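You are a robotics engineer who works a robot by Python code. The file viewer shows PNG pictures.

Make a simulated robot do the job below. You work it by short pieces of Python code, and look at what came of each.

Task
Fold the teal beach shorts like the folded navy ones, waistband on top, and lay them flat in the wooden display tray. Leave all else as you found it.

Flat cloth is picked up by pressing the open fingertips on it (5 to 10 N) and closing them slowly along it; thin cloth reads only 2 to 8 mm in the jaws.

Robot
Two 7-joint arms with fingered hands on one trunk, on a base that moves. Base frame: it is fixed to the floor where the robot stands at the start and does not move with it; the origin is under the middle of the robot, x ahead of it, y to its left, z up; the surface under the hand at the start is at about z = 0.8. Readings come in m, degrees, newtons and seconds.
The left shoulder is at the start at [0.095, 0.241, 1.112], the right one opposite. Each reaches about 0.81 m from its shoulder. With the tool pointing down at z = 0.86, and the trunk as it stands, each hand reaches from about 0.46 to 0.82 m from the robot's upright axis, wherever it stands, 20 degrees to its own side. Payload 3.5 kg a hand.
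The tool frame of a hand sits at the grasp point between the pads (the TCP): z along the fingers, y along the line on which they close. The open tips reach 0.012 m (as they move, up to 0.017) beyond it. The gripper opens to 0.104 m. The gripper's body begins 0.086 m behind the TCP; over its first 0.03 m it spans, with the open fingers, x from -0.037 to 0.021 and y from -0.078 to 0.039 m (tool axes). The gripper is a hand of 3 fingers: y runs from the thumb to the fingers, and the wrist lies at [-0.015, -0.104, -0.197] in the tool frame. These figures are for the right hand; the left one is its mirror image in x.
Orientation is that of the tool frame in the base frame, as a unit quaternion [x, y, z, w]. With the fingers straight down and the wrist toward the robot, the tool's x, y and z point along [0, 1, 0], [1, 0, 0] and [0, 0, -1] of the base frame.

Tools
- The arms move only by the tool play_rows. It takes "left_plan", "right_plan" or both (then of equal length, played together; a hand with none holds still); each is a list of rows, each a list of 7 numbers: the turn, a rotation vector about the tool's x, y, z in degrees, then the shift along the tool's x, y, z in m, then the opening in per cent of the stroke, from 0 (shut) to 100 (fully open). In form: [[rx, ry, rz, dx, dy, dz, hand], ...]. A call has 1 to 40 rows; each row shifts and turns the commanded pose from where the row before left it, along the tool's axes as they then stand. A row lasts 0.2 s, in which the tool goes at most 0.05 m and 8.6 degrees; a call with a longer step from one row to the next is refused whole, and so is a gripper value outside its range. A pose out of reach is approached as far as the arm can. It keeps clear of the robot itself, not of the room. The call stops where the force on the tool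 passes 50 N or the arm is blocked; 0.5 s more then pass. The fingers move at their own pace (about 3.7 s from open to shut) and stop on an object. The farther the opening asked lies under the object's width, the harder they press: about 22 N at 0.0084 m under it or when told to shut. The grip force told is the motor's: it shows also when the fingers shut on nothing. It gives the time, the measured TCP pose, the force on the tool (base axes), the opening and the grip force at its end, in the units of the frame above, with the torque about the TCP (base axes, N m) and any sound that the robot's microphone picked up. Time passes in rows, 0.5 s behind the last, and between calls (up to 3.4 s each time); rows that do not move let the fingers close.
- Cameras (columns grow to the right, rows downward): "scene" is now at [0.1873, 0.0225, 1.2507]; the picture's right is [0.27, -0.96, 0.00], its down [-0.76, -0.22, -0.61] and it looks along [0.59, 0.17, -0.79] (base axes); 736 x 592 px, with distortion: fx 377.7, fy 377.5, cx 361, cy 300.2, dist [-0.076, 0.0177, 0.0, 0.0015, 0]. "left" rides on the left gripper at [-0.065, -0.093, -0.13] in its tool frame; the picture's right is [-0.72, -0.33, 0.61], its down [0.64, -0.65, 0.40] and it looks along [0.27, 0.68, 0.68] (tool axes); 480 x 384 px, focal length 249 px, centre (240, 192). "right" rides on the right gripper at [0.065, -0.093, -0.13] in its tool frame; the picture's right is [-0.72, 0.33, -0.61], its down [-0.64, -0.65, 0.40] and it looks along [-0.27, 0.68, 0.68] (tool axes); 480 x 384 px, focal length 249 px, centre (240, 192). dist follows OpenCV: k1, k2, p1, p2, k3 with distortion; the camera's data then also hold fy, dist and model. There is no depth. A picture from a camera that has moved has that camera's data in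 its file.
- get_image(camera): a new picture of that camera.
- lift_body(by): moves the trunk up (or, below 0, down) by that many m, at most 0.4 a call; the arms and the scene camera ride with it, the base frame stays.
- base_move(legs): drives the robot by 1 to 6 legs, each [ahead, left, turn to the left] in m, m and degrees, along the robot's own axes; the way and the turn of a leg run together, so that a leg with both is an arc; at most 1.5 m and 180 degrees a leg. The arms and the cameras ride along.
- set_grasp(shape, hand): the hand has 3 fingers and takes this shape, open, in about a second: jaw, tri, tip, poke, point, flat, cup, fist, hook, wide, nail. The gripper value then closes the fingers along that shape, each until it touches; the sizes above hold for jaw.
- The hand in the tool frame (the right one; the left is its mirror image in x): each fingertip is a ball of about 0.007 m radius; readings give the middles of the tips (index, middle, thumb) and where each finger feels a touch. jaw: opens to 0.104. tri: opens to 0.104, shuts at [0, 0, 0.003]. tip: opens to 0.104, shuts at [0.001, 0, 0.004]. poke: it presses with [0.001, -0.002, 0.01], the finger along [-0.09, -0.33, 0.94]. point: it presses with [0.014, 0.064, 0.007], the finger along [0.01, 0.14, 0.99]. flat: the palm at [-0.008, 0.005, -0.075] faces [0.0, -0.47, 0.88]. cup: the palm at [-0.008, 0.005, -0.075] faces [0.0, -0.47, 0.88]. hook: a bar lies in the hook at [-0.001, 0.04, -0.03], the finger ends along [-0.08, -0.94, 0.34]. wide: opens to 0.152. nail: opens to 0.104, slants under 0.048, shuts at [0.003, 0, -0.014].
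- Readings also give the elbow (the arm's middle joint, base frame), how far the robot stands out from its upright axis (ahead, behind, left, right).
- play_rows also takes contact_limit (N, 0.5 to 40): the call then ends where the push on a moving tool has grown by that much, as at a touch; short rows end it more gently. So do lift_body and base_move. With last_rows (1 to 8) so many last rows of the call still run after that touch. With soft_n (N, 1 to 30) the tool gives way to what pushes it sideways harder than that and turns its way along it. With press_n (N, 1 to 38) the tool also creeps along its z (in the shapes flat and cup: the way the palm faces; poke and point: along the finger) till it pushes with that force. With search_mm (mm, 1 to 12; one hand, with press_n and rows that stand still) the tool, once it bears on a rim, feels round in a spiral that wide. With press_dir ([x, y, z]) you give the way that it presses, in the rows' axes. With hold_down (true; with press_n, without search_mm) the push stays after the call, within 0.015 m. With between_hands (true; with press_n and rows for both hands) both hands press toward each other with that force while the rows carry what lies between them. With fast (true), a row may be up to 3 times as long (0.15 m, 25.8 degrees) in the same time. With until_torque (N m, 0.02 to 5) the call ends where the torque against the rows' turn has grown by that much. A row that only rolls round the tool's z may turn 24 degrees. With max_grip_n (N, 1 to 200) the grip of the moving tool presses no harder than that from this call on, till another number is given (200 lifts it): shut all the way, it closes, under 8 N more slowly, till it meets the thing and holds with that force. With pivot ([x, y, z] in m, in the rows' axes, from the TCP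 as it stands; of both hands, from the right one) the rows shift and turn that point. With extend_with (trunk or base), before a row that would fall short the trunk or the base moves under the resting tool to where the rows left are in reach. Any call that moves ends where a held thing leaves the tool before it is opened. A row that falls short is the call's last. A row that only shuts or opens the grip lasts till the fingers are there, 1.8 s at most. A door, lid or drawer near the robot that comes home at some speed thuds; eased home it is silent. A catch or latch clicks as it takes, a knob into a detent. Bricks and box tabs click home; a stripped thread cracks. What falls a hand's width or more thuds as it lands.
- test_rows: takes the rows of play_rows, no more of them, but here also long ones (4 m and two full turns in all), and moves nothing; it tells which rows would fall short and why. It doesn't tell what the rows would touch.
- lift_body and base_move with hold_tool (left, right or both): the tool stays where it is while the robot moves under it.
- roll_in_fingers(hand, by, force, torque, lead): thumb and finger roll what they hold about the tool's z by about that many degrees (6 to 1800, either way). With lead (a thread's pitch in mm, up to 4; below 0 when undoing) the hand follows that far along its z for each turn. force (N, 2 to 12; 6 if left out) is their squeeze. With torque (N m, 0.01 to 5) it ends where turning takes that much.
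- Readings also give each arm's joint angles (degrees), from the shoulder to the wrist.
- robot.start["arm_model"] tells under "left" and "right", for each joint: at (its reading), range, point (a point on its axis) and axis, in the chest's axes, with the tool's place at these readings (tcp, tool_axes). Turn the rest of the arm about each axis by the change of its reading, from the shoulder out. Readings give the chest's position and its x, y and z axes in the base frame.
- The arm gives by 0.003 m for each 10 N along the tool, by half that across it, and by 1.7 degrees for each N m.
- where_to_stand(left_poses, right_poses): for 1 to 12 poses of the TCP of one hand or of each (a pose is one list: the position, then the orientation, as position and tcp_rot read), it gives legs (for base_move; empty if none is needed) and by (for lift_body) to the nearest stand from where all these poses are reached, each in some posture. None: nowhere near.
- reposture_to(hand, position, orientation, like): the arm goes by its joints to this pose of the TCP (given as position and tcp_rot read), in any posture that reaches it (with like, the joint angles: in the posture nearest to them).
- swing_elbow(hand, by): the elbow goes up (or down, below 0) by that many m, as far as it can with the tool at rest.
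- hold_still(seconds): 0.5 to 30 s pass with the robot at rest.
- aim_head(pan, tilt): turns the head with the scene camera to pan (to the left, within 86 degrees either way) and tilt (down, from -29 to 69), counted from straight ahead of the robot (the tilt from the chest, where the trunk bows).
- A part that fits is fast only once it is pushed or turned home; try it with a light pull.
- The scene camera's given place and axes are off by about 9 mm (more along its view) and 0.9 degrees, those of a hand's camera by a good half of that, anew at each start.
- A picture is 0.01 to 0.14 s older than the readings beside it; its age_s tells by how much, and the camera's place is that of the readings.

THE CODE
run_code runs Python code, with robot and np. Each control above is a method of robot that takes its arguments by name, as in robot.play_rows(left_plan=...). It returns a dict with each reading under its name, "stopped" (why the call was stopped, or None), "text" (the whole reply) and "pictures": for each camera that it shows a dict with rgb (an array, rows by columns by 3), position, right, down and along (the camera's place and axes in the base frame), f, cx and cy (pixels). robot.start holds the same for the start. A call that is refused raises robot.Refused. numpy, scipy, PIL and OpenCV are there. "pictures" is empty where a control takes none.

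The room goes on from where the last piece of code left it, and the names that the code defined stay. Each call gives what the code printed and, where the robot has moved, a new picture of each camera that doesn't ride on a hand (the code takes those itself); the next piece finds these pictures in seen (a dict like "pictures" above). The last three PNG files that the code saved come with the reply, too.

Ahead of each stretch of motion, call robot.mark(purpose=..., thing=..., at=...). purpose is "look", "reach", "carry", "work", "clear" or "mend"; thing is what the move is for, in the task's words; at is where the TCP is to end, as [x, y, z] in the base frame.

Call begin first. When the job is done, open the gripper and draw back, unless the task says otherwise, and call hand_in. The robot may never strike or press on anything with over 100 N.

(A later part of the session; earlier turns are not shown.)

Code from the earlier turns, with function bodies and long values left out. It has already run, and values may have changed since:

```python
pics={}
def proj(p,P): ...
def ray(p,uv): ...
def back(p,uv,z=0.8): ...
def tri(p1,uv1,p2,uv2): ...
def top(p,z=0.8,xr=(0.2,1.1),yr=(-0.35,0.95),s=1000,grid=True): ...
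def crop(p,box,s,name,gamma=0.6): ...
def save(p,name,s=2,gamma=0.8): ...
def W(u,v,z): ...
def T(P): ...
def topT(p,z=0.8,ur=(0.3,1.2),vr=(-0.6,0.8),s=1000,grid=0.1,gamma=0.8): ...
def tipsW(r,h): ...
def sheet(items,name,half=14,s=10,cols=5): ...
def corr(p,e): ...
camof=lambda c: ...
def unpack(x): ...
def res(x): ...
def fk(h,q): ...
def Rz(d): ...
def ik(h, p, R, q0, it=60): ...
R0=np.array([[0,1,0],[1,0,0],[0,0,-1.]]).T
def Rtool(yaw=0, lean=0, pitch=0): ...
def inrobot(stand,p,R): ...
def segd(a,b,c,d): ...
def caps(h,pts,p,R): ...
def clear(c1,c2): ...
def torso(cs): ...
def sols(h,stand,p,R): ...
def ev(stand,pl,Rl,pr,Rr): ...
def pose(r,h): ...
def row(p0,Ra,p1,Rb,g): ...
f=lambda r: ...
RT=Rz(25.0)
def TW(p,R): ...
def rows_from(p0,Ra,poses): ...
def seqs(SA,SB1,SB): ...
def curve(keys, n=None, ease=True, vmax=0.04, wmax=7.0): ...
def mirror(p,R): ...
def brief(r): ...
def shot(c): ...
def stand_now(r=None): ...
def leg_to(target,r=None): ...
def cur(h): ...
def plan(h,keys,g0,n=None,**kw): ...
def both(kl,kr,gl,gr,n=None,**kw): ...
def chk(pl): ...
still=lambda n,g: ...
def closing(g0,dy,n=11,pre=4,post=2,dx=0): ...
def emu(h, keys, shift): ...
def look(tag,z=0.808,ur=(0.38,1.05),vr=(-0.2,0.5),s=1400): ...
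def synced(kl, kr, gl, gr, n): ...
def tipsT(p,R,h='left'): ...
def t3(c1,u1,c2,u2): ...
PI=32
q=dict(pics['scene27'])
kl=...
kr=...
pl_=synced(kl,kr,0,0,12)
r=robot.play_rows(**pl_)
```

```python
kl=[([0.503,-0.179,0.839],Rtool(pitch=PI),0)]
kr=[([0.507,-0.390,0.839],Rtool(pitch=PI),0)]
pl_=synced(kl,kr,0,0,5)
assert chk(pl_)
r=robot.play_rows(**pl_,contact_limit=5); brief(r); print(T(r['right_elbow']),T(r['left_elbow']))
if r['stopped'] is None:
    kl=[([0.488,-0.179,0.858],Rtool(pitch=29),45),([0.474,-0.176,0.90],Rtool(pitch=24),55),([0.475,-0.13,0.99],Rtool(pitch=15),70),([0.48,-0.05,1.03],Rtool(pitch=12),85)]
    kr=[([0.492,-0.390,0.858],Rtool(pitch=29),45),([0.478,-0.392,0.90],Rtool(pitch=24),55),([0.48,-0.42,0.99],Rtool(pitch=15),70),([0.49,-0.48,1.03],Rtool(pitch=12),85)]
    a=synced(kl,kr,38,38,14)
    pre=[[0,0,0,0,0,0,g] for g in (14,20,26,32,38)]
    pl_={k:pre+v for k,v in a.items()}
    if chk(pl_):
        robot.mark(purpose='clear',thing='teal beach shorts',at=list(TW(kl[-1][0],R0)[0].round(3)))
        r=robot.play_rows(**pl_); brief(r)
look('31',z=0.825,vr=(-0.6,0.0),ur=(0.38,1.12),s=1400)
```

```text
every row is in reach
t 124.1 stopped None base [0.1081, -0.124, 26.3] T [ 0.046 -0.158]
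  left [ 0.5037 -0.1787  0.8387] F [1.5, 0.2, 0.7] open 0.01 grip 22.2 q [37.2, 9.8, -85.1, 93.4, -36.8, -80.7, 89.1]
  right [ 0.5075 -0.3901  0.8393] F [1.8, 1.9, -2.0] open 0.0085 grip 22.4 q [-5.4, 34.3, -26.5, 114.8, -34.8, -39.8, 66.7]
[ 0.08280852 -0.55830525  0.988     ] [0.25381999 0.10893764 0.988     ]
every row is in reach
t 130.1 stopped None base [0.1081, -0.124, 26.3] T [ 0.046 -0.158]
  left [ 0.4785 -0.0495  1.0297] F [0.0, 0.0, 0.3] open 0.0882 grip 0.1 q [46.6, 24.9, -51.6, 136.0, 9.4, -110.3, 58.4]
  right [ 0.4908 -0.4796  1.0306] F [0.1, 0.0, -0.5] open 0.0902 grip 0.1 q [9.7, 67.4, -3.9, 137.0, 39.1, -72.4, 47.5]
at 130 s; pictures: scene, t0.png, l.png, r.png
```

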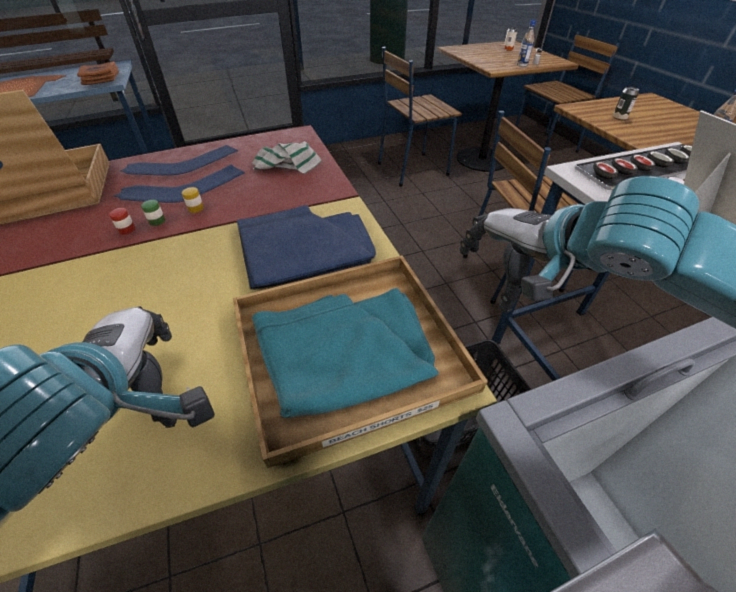

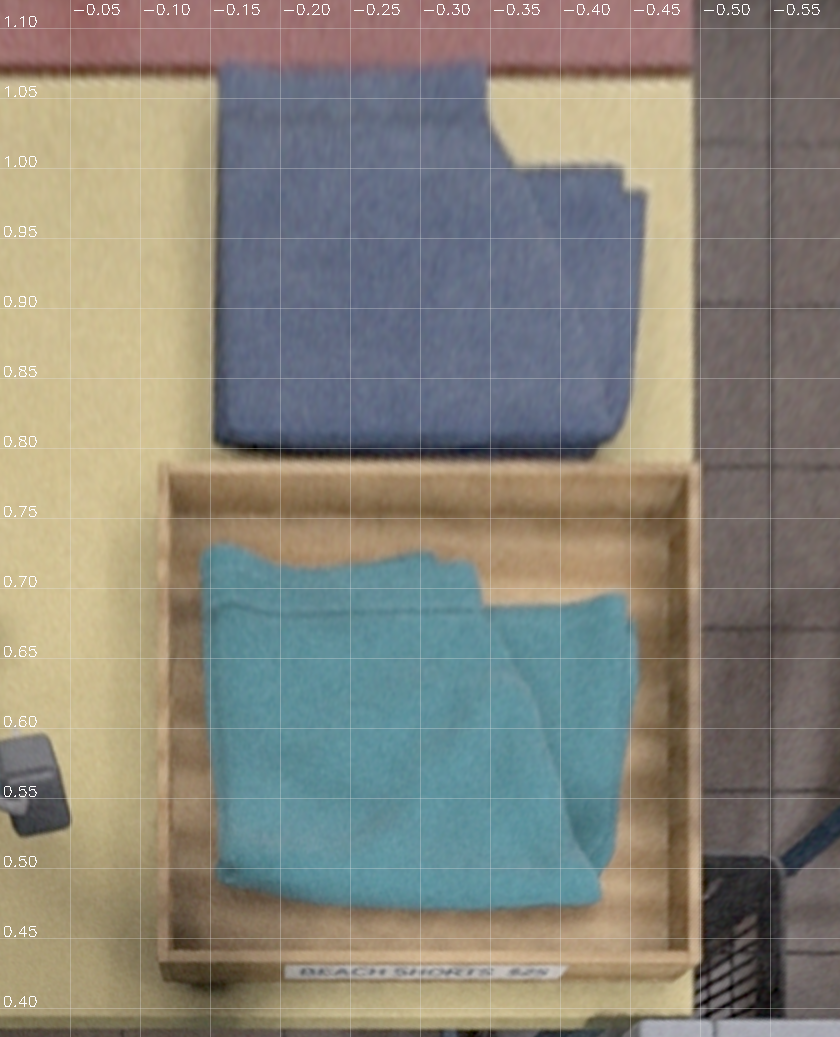

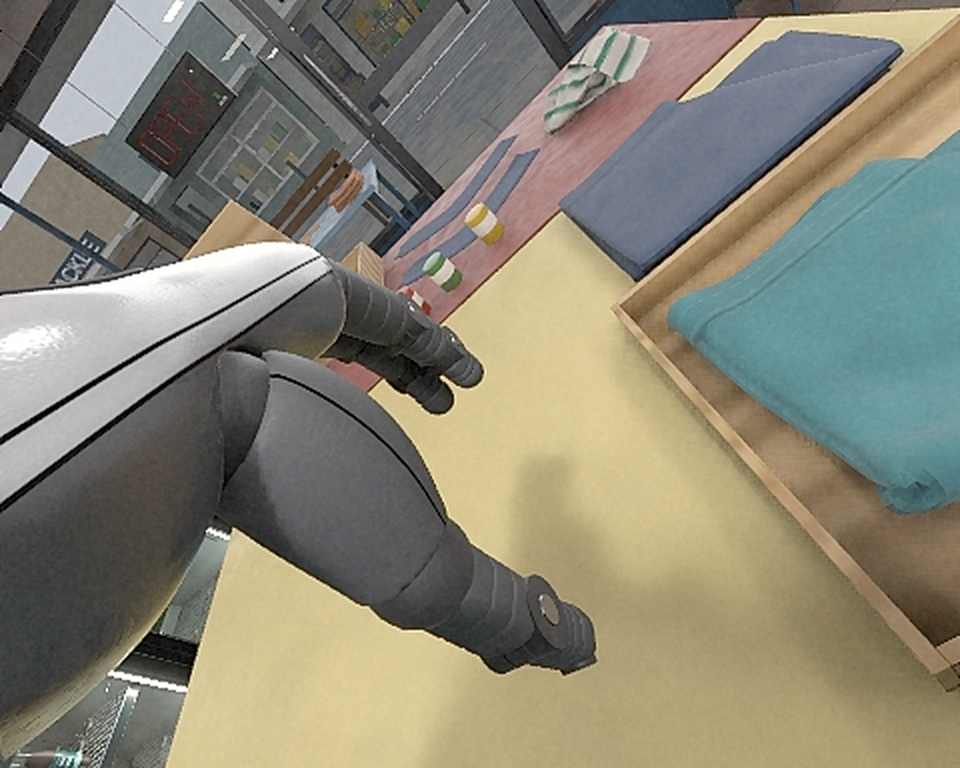

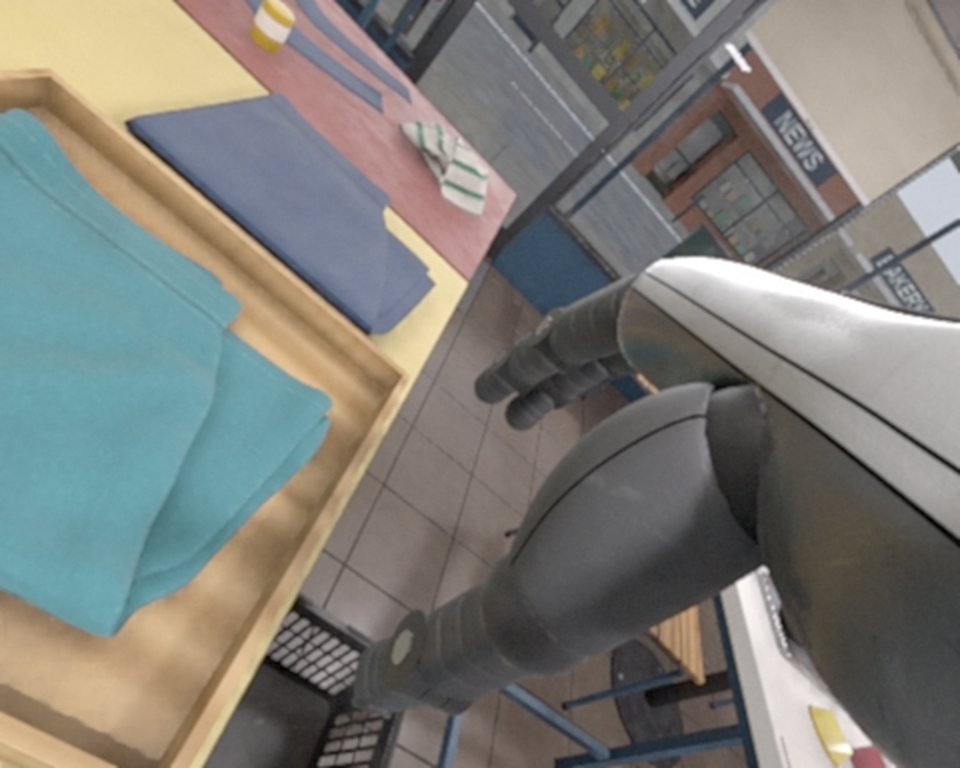

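```python
crop(pics['scene31'],(225,195,495,470),4,'a.png',0.55)
crop(pics['right31'],(0,40,220,340),4,'b.png',0.8)
crop(pics['left31'],(290,60,480,290),5,'c.png',0.7)
print('waist fold corner',t3('left31',(335,155),'right31',(8,55)))
print('waist outer corner',t3('scene31',(349,296),'right31',(120,152)))
print('hem outer corner',t3('scene31',(396,288),'right31',(166,201)))
print('fold right end',t3('scene31',(438,373),'right31',(56,317)))
print('fold left end',t3('scene31',(282,414),'left31',(446,254)))
print('navy waist corner',t3('left31',(280,103),'scene31',(238,221)),t3('right31',(193,100),'scene31',(307,206)))
for tag in('3','31'):
    print(tag,T(back(pics['scene'+tag],{'3':[(74.5,215),(207,176)],'31':[(238,221),(349,212)]}[tag],0.825)).round(3).tolist())
```

```text
waist fold corner (array([ 0.71 , -0.153,  0.84 ]), 0.0038)
waist outer corner (array([ 0.707, -0.343,  0.829]), 0.0037)
hem outer corner (array([ 0.71 , -0.451,  0.808]), 0.0014)
fold right end (array([ 0.48 , -0.431,  0.818]), 0.0019)
fold left end (array([ 0.497, -0.156,  0.825]), 0.0007)
navy waist corner (array([ 1.075, -0.159,  0.82 ]), 0.0007) (array([ 1.064, -0.344,  0.825]), 0.0046)
3 [[1.072, -0.158, 0.825], [0.993, -0.44, 0.825]]
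31 [[1.067, -0.159, 0.825], [0.999, -0.442, 0.825]]
at 130 s; pictures: a.png, b.png, c.png
```

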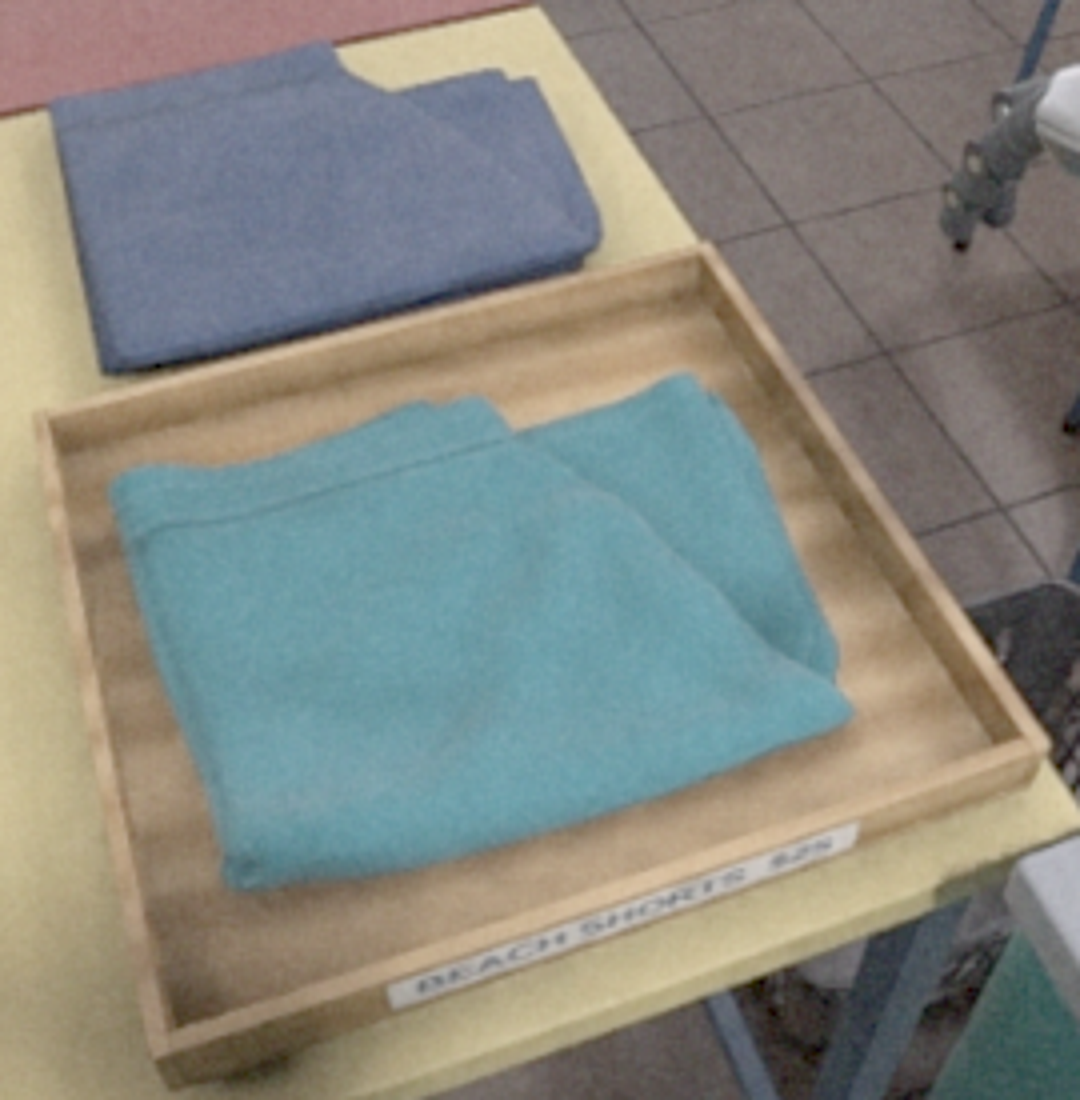

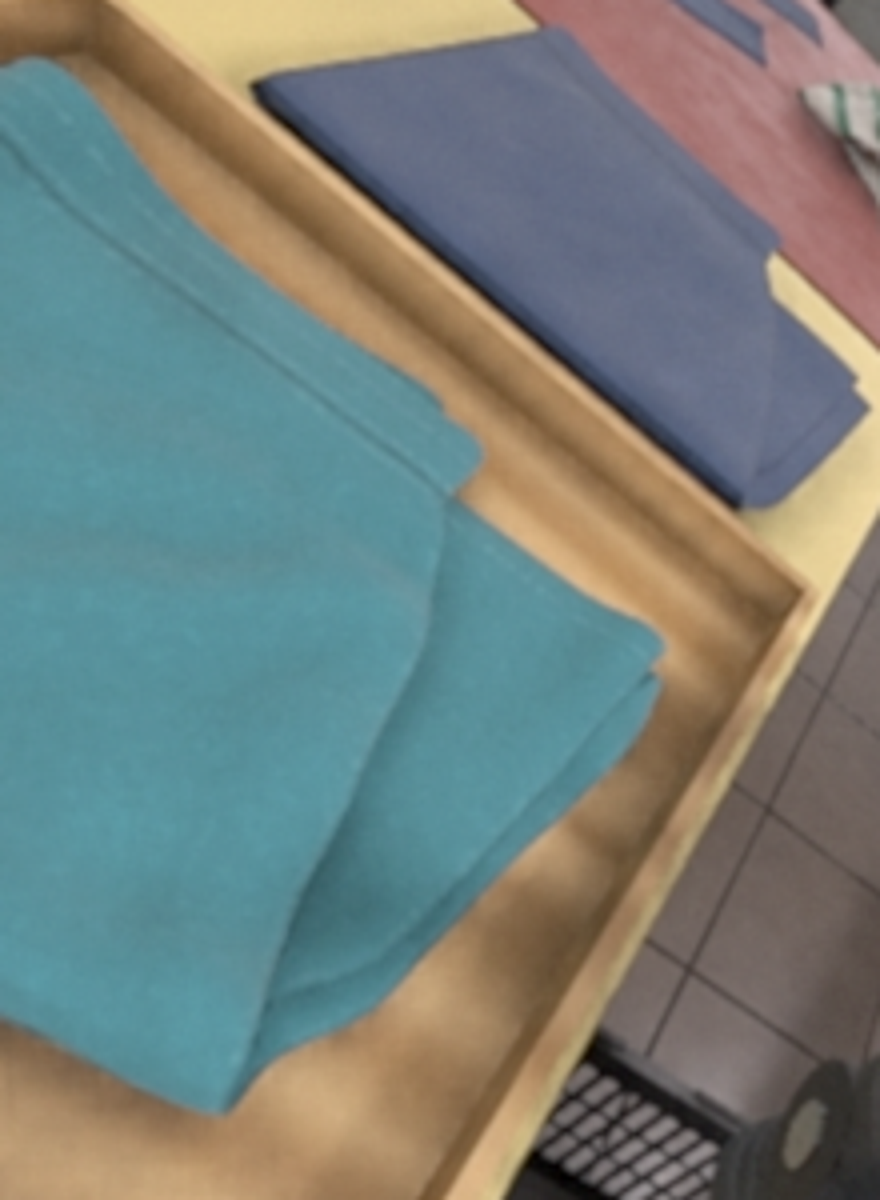

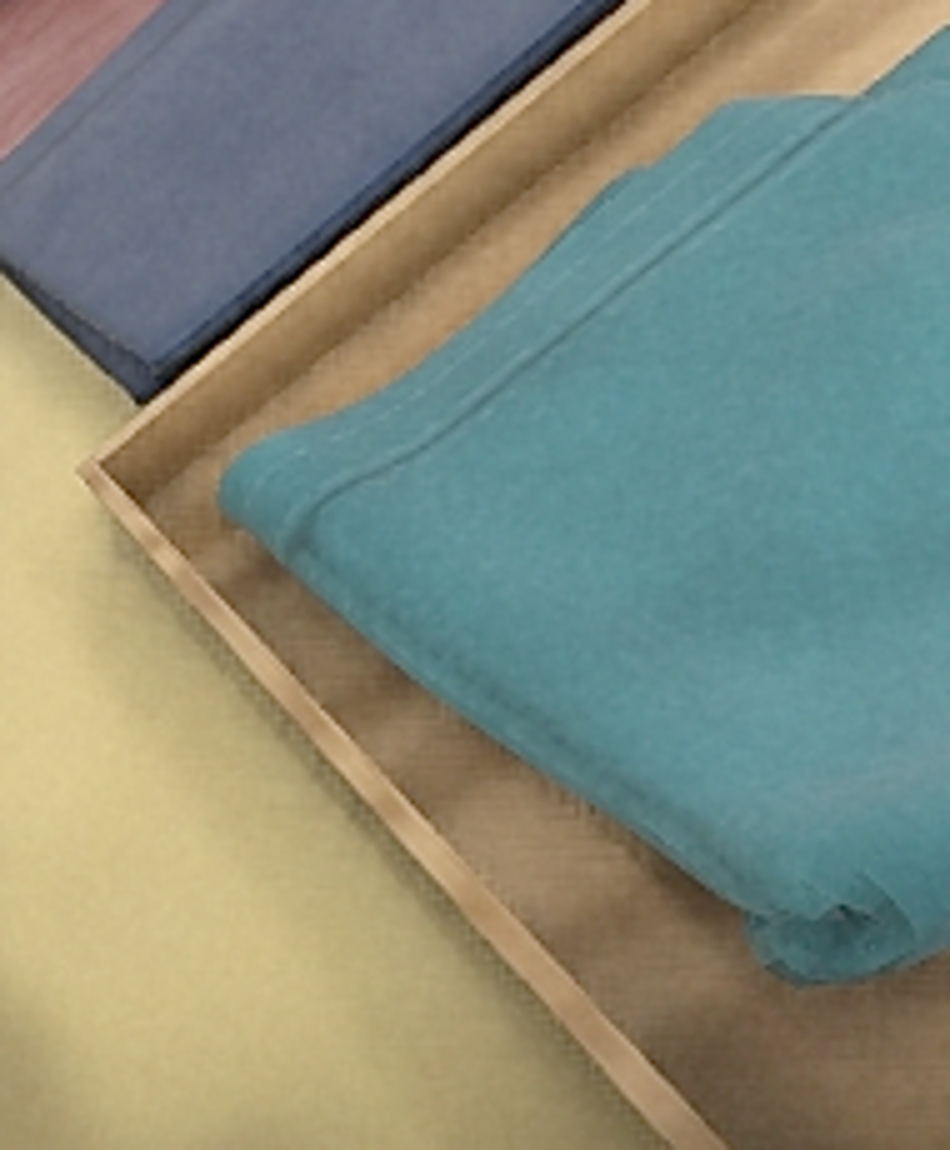

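Request:
hand_in()

```text
Handed in.
```

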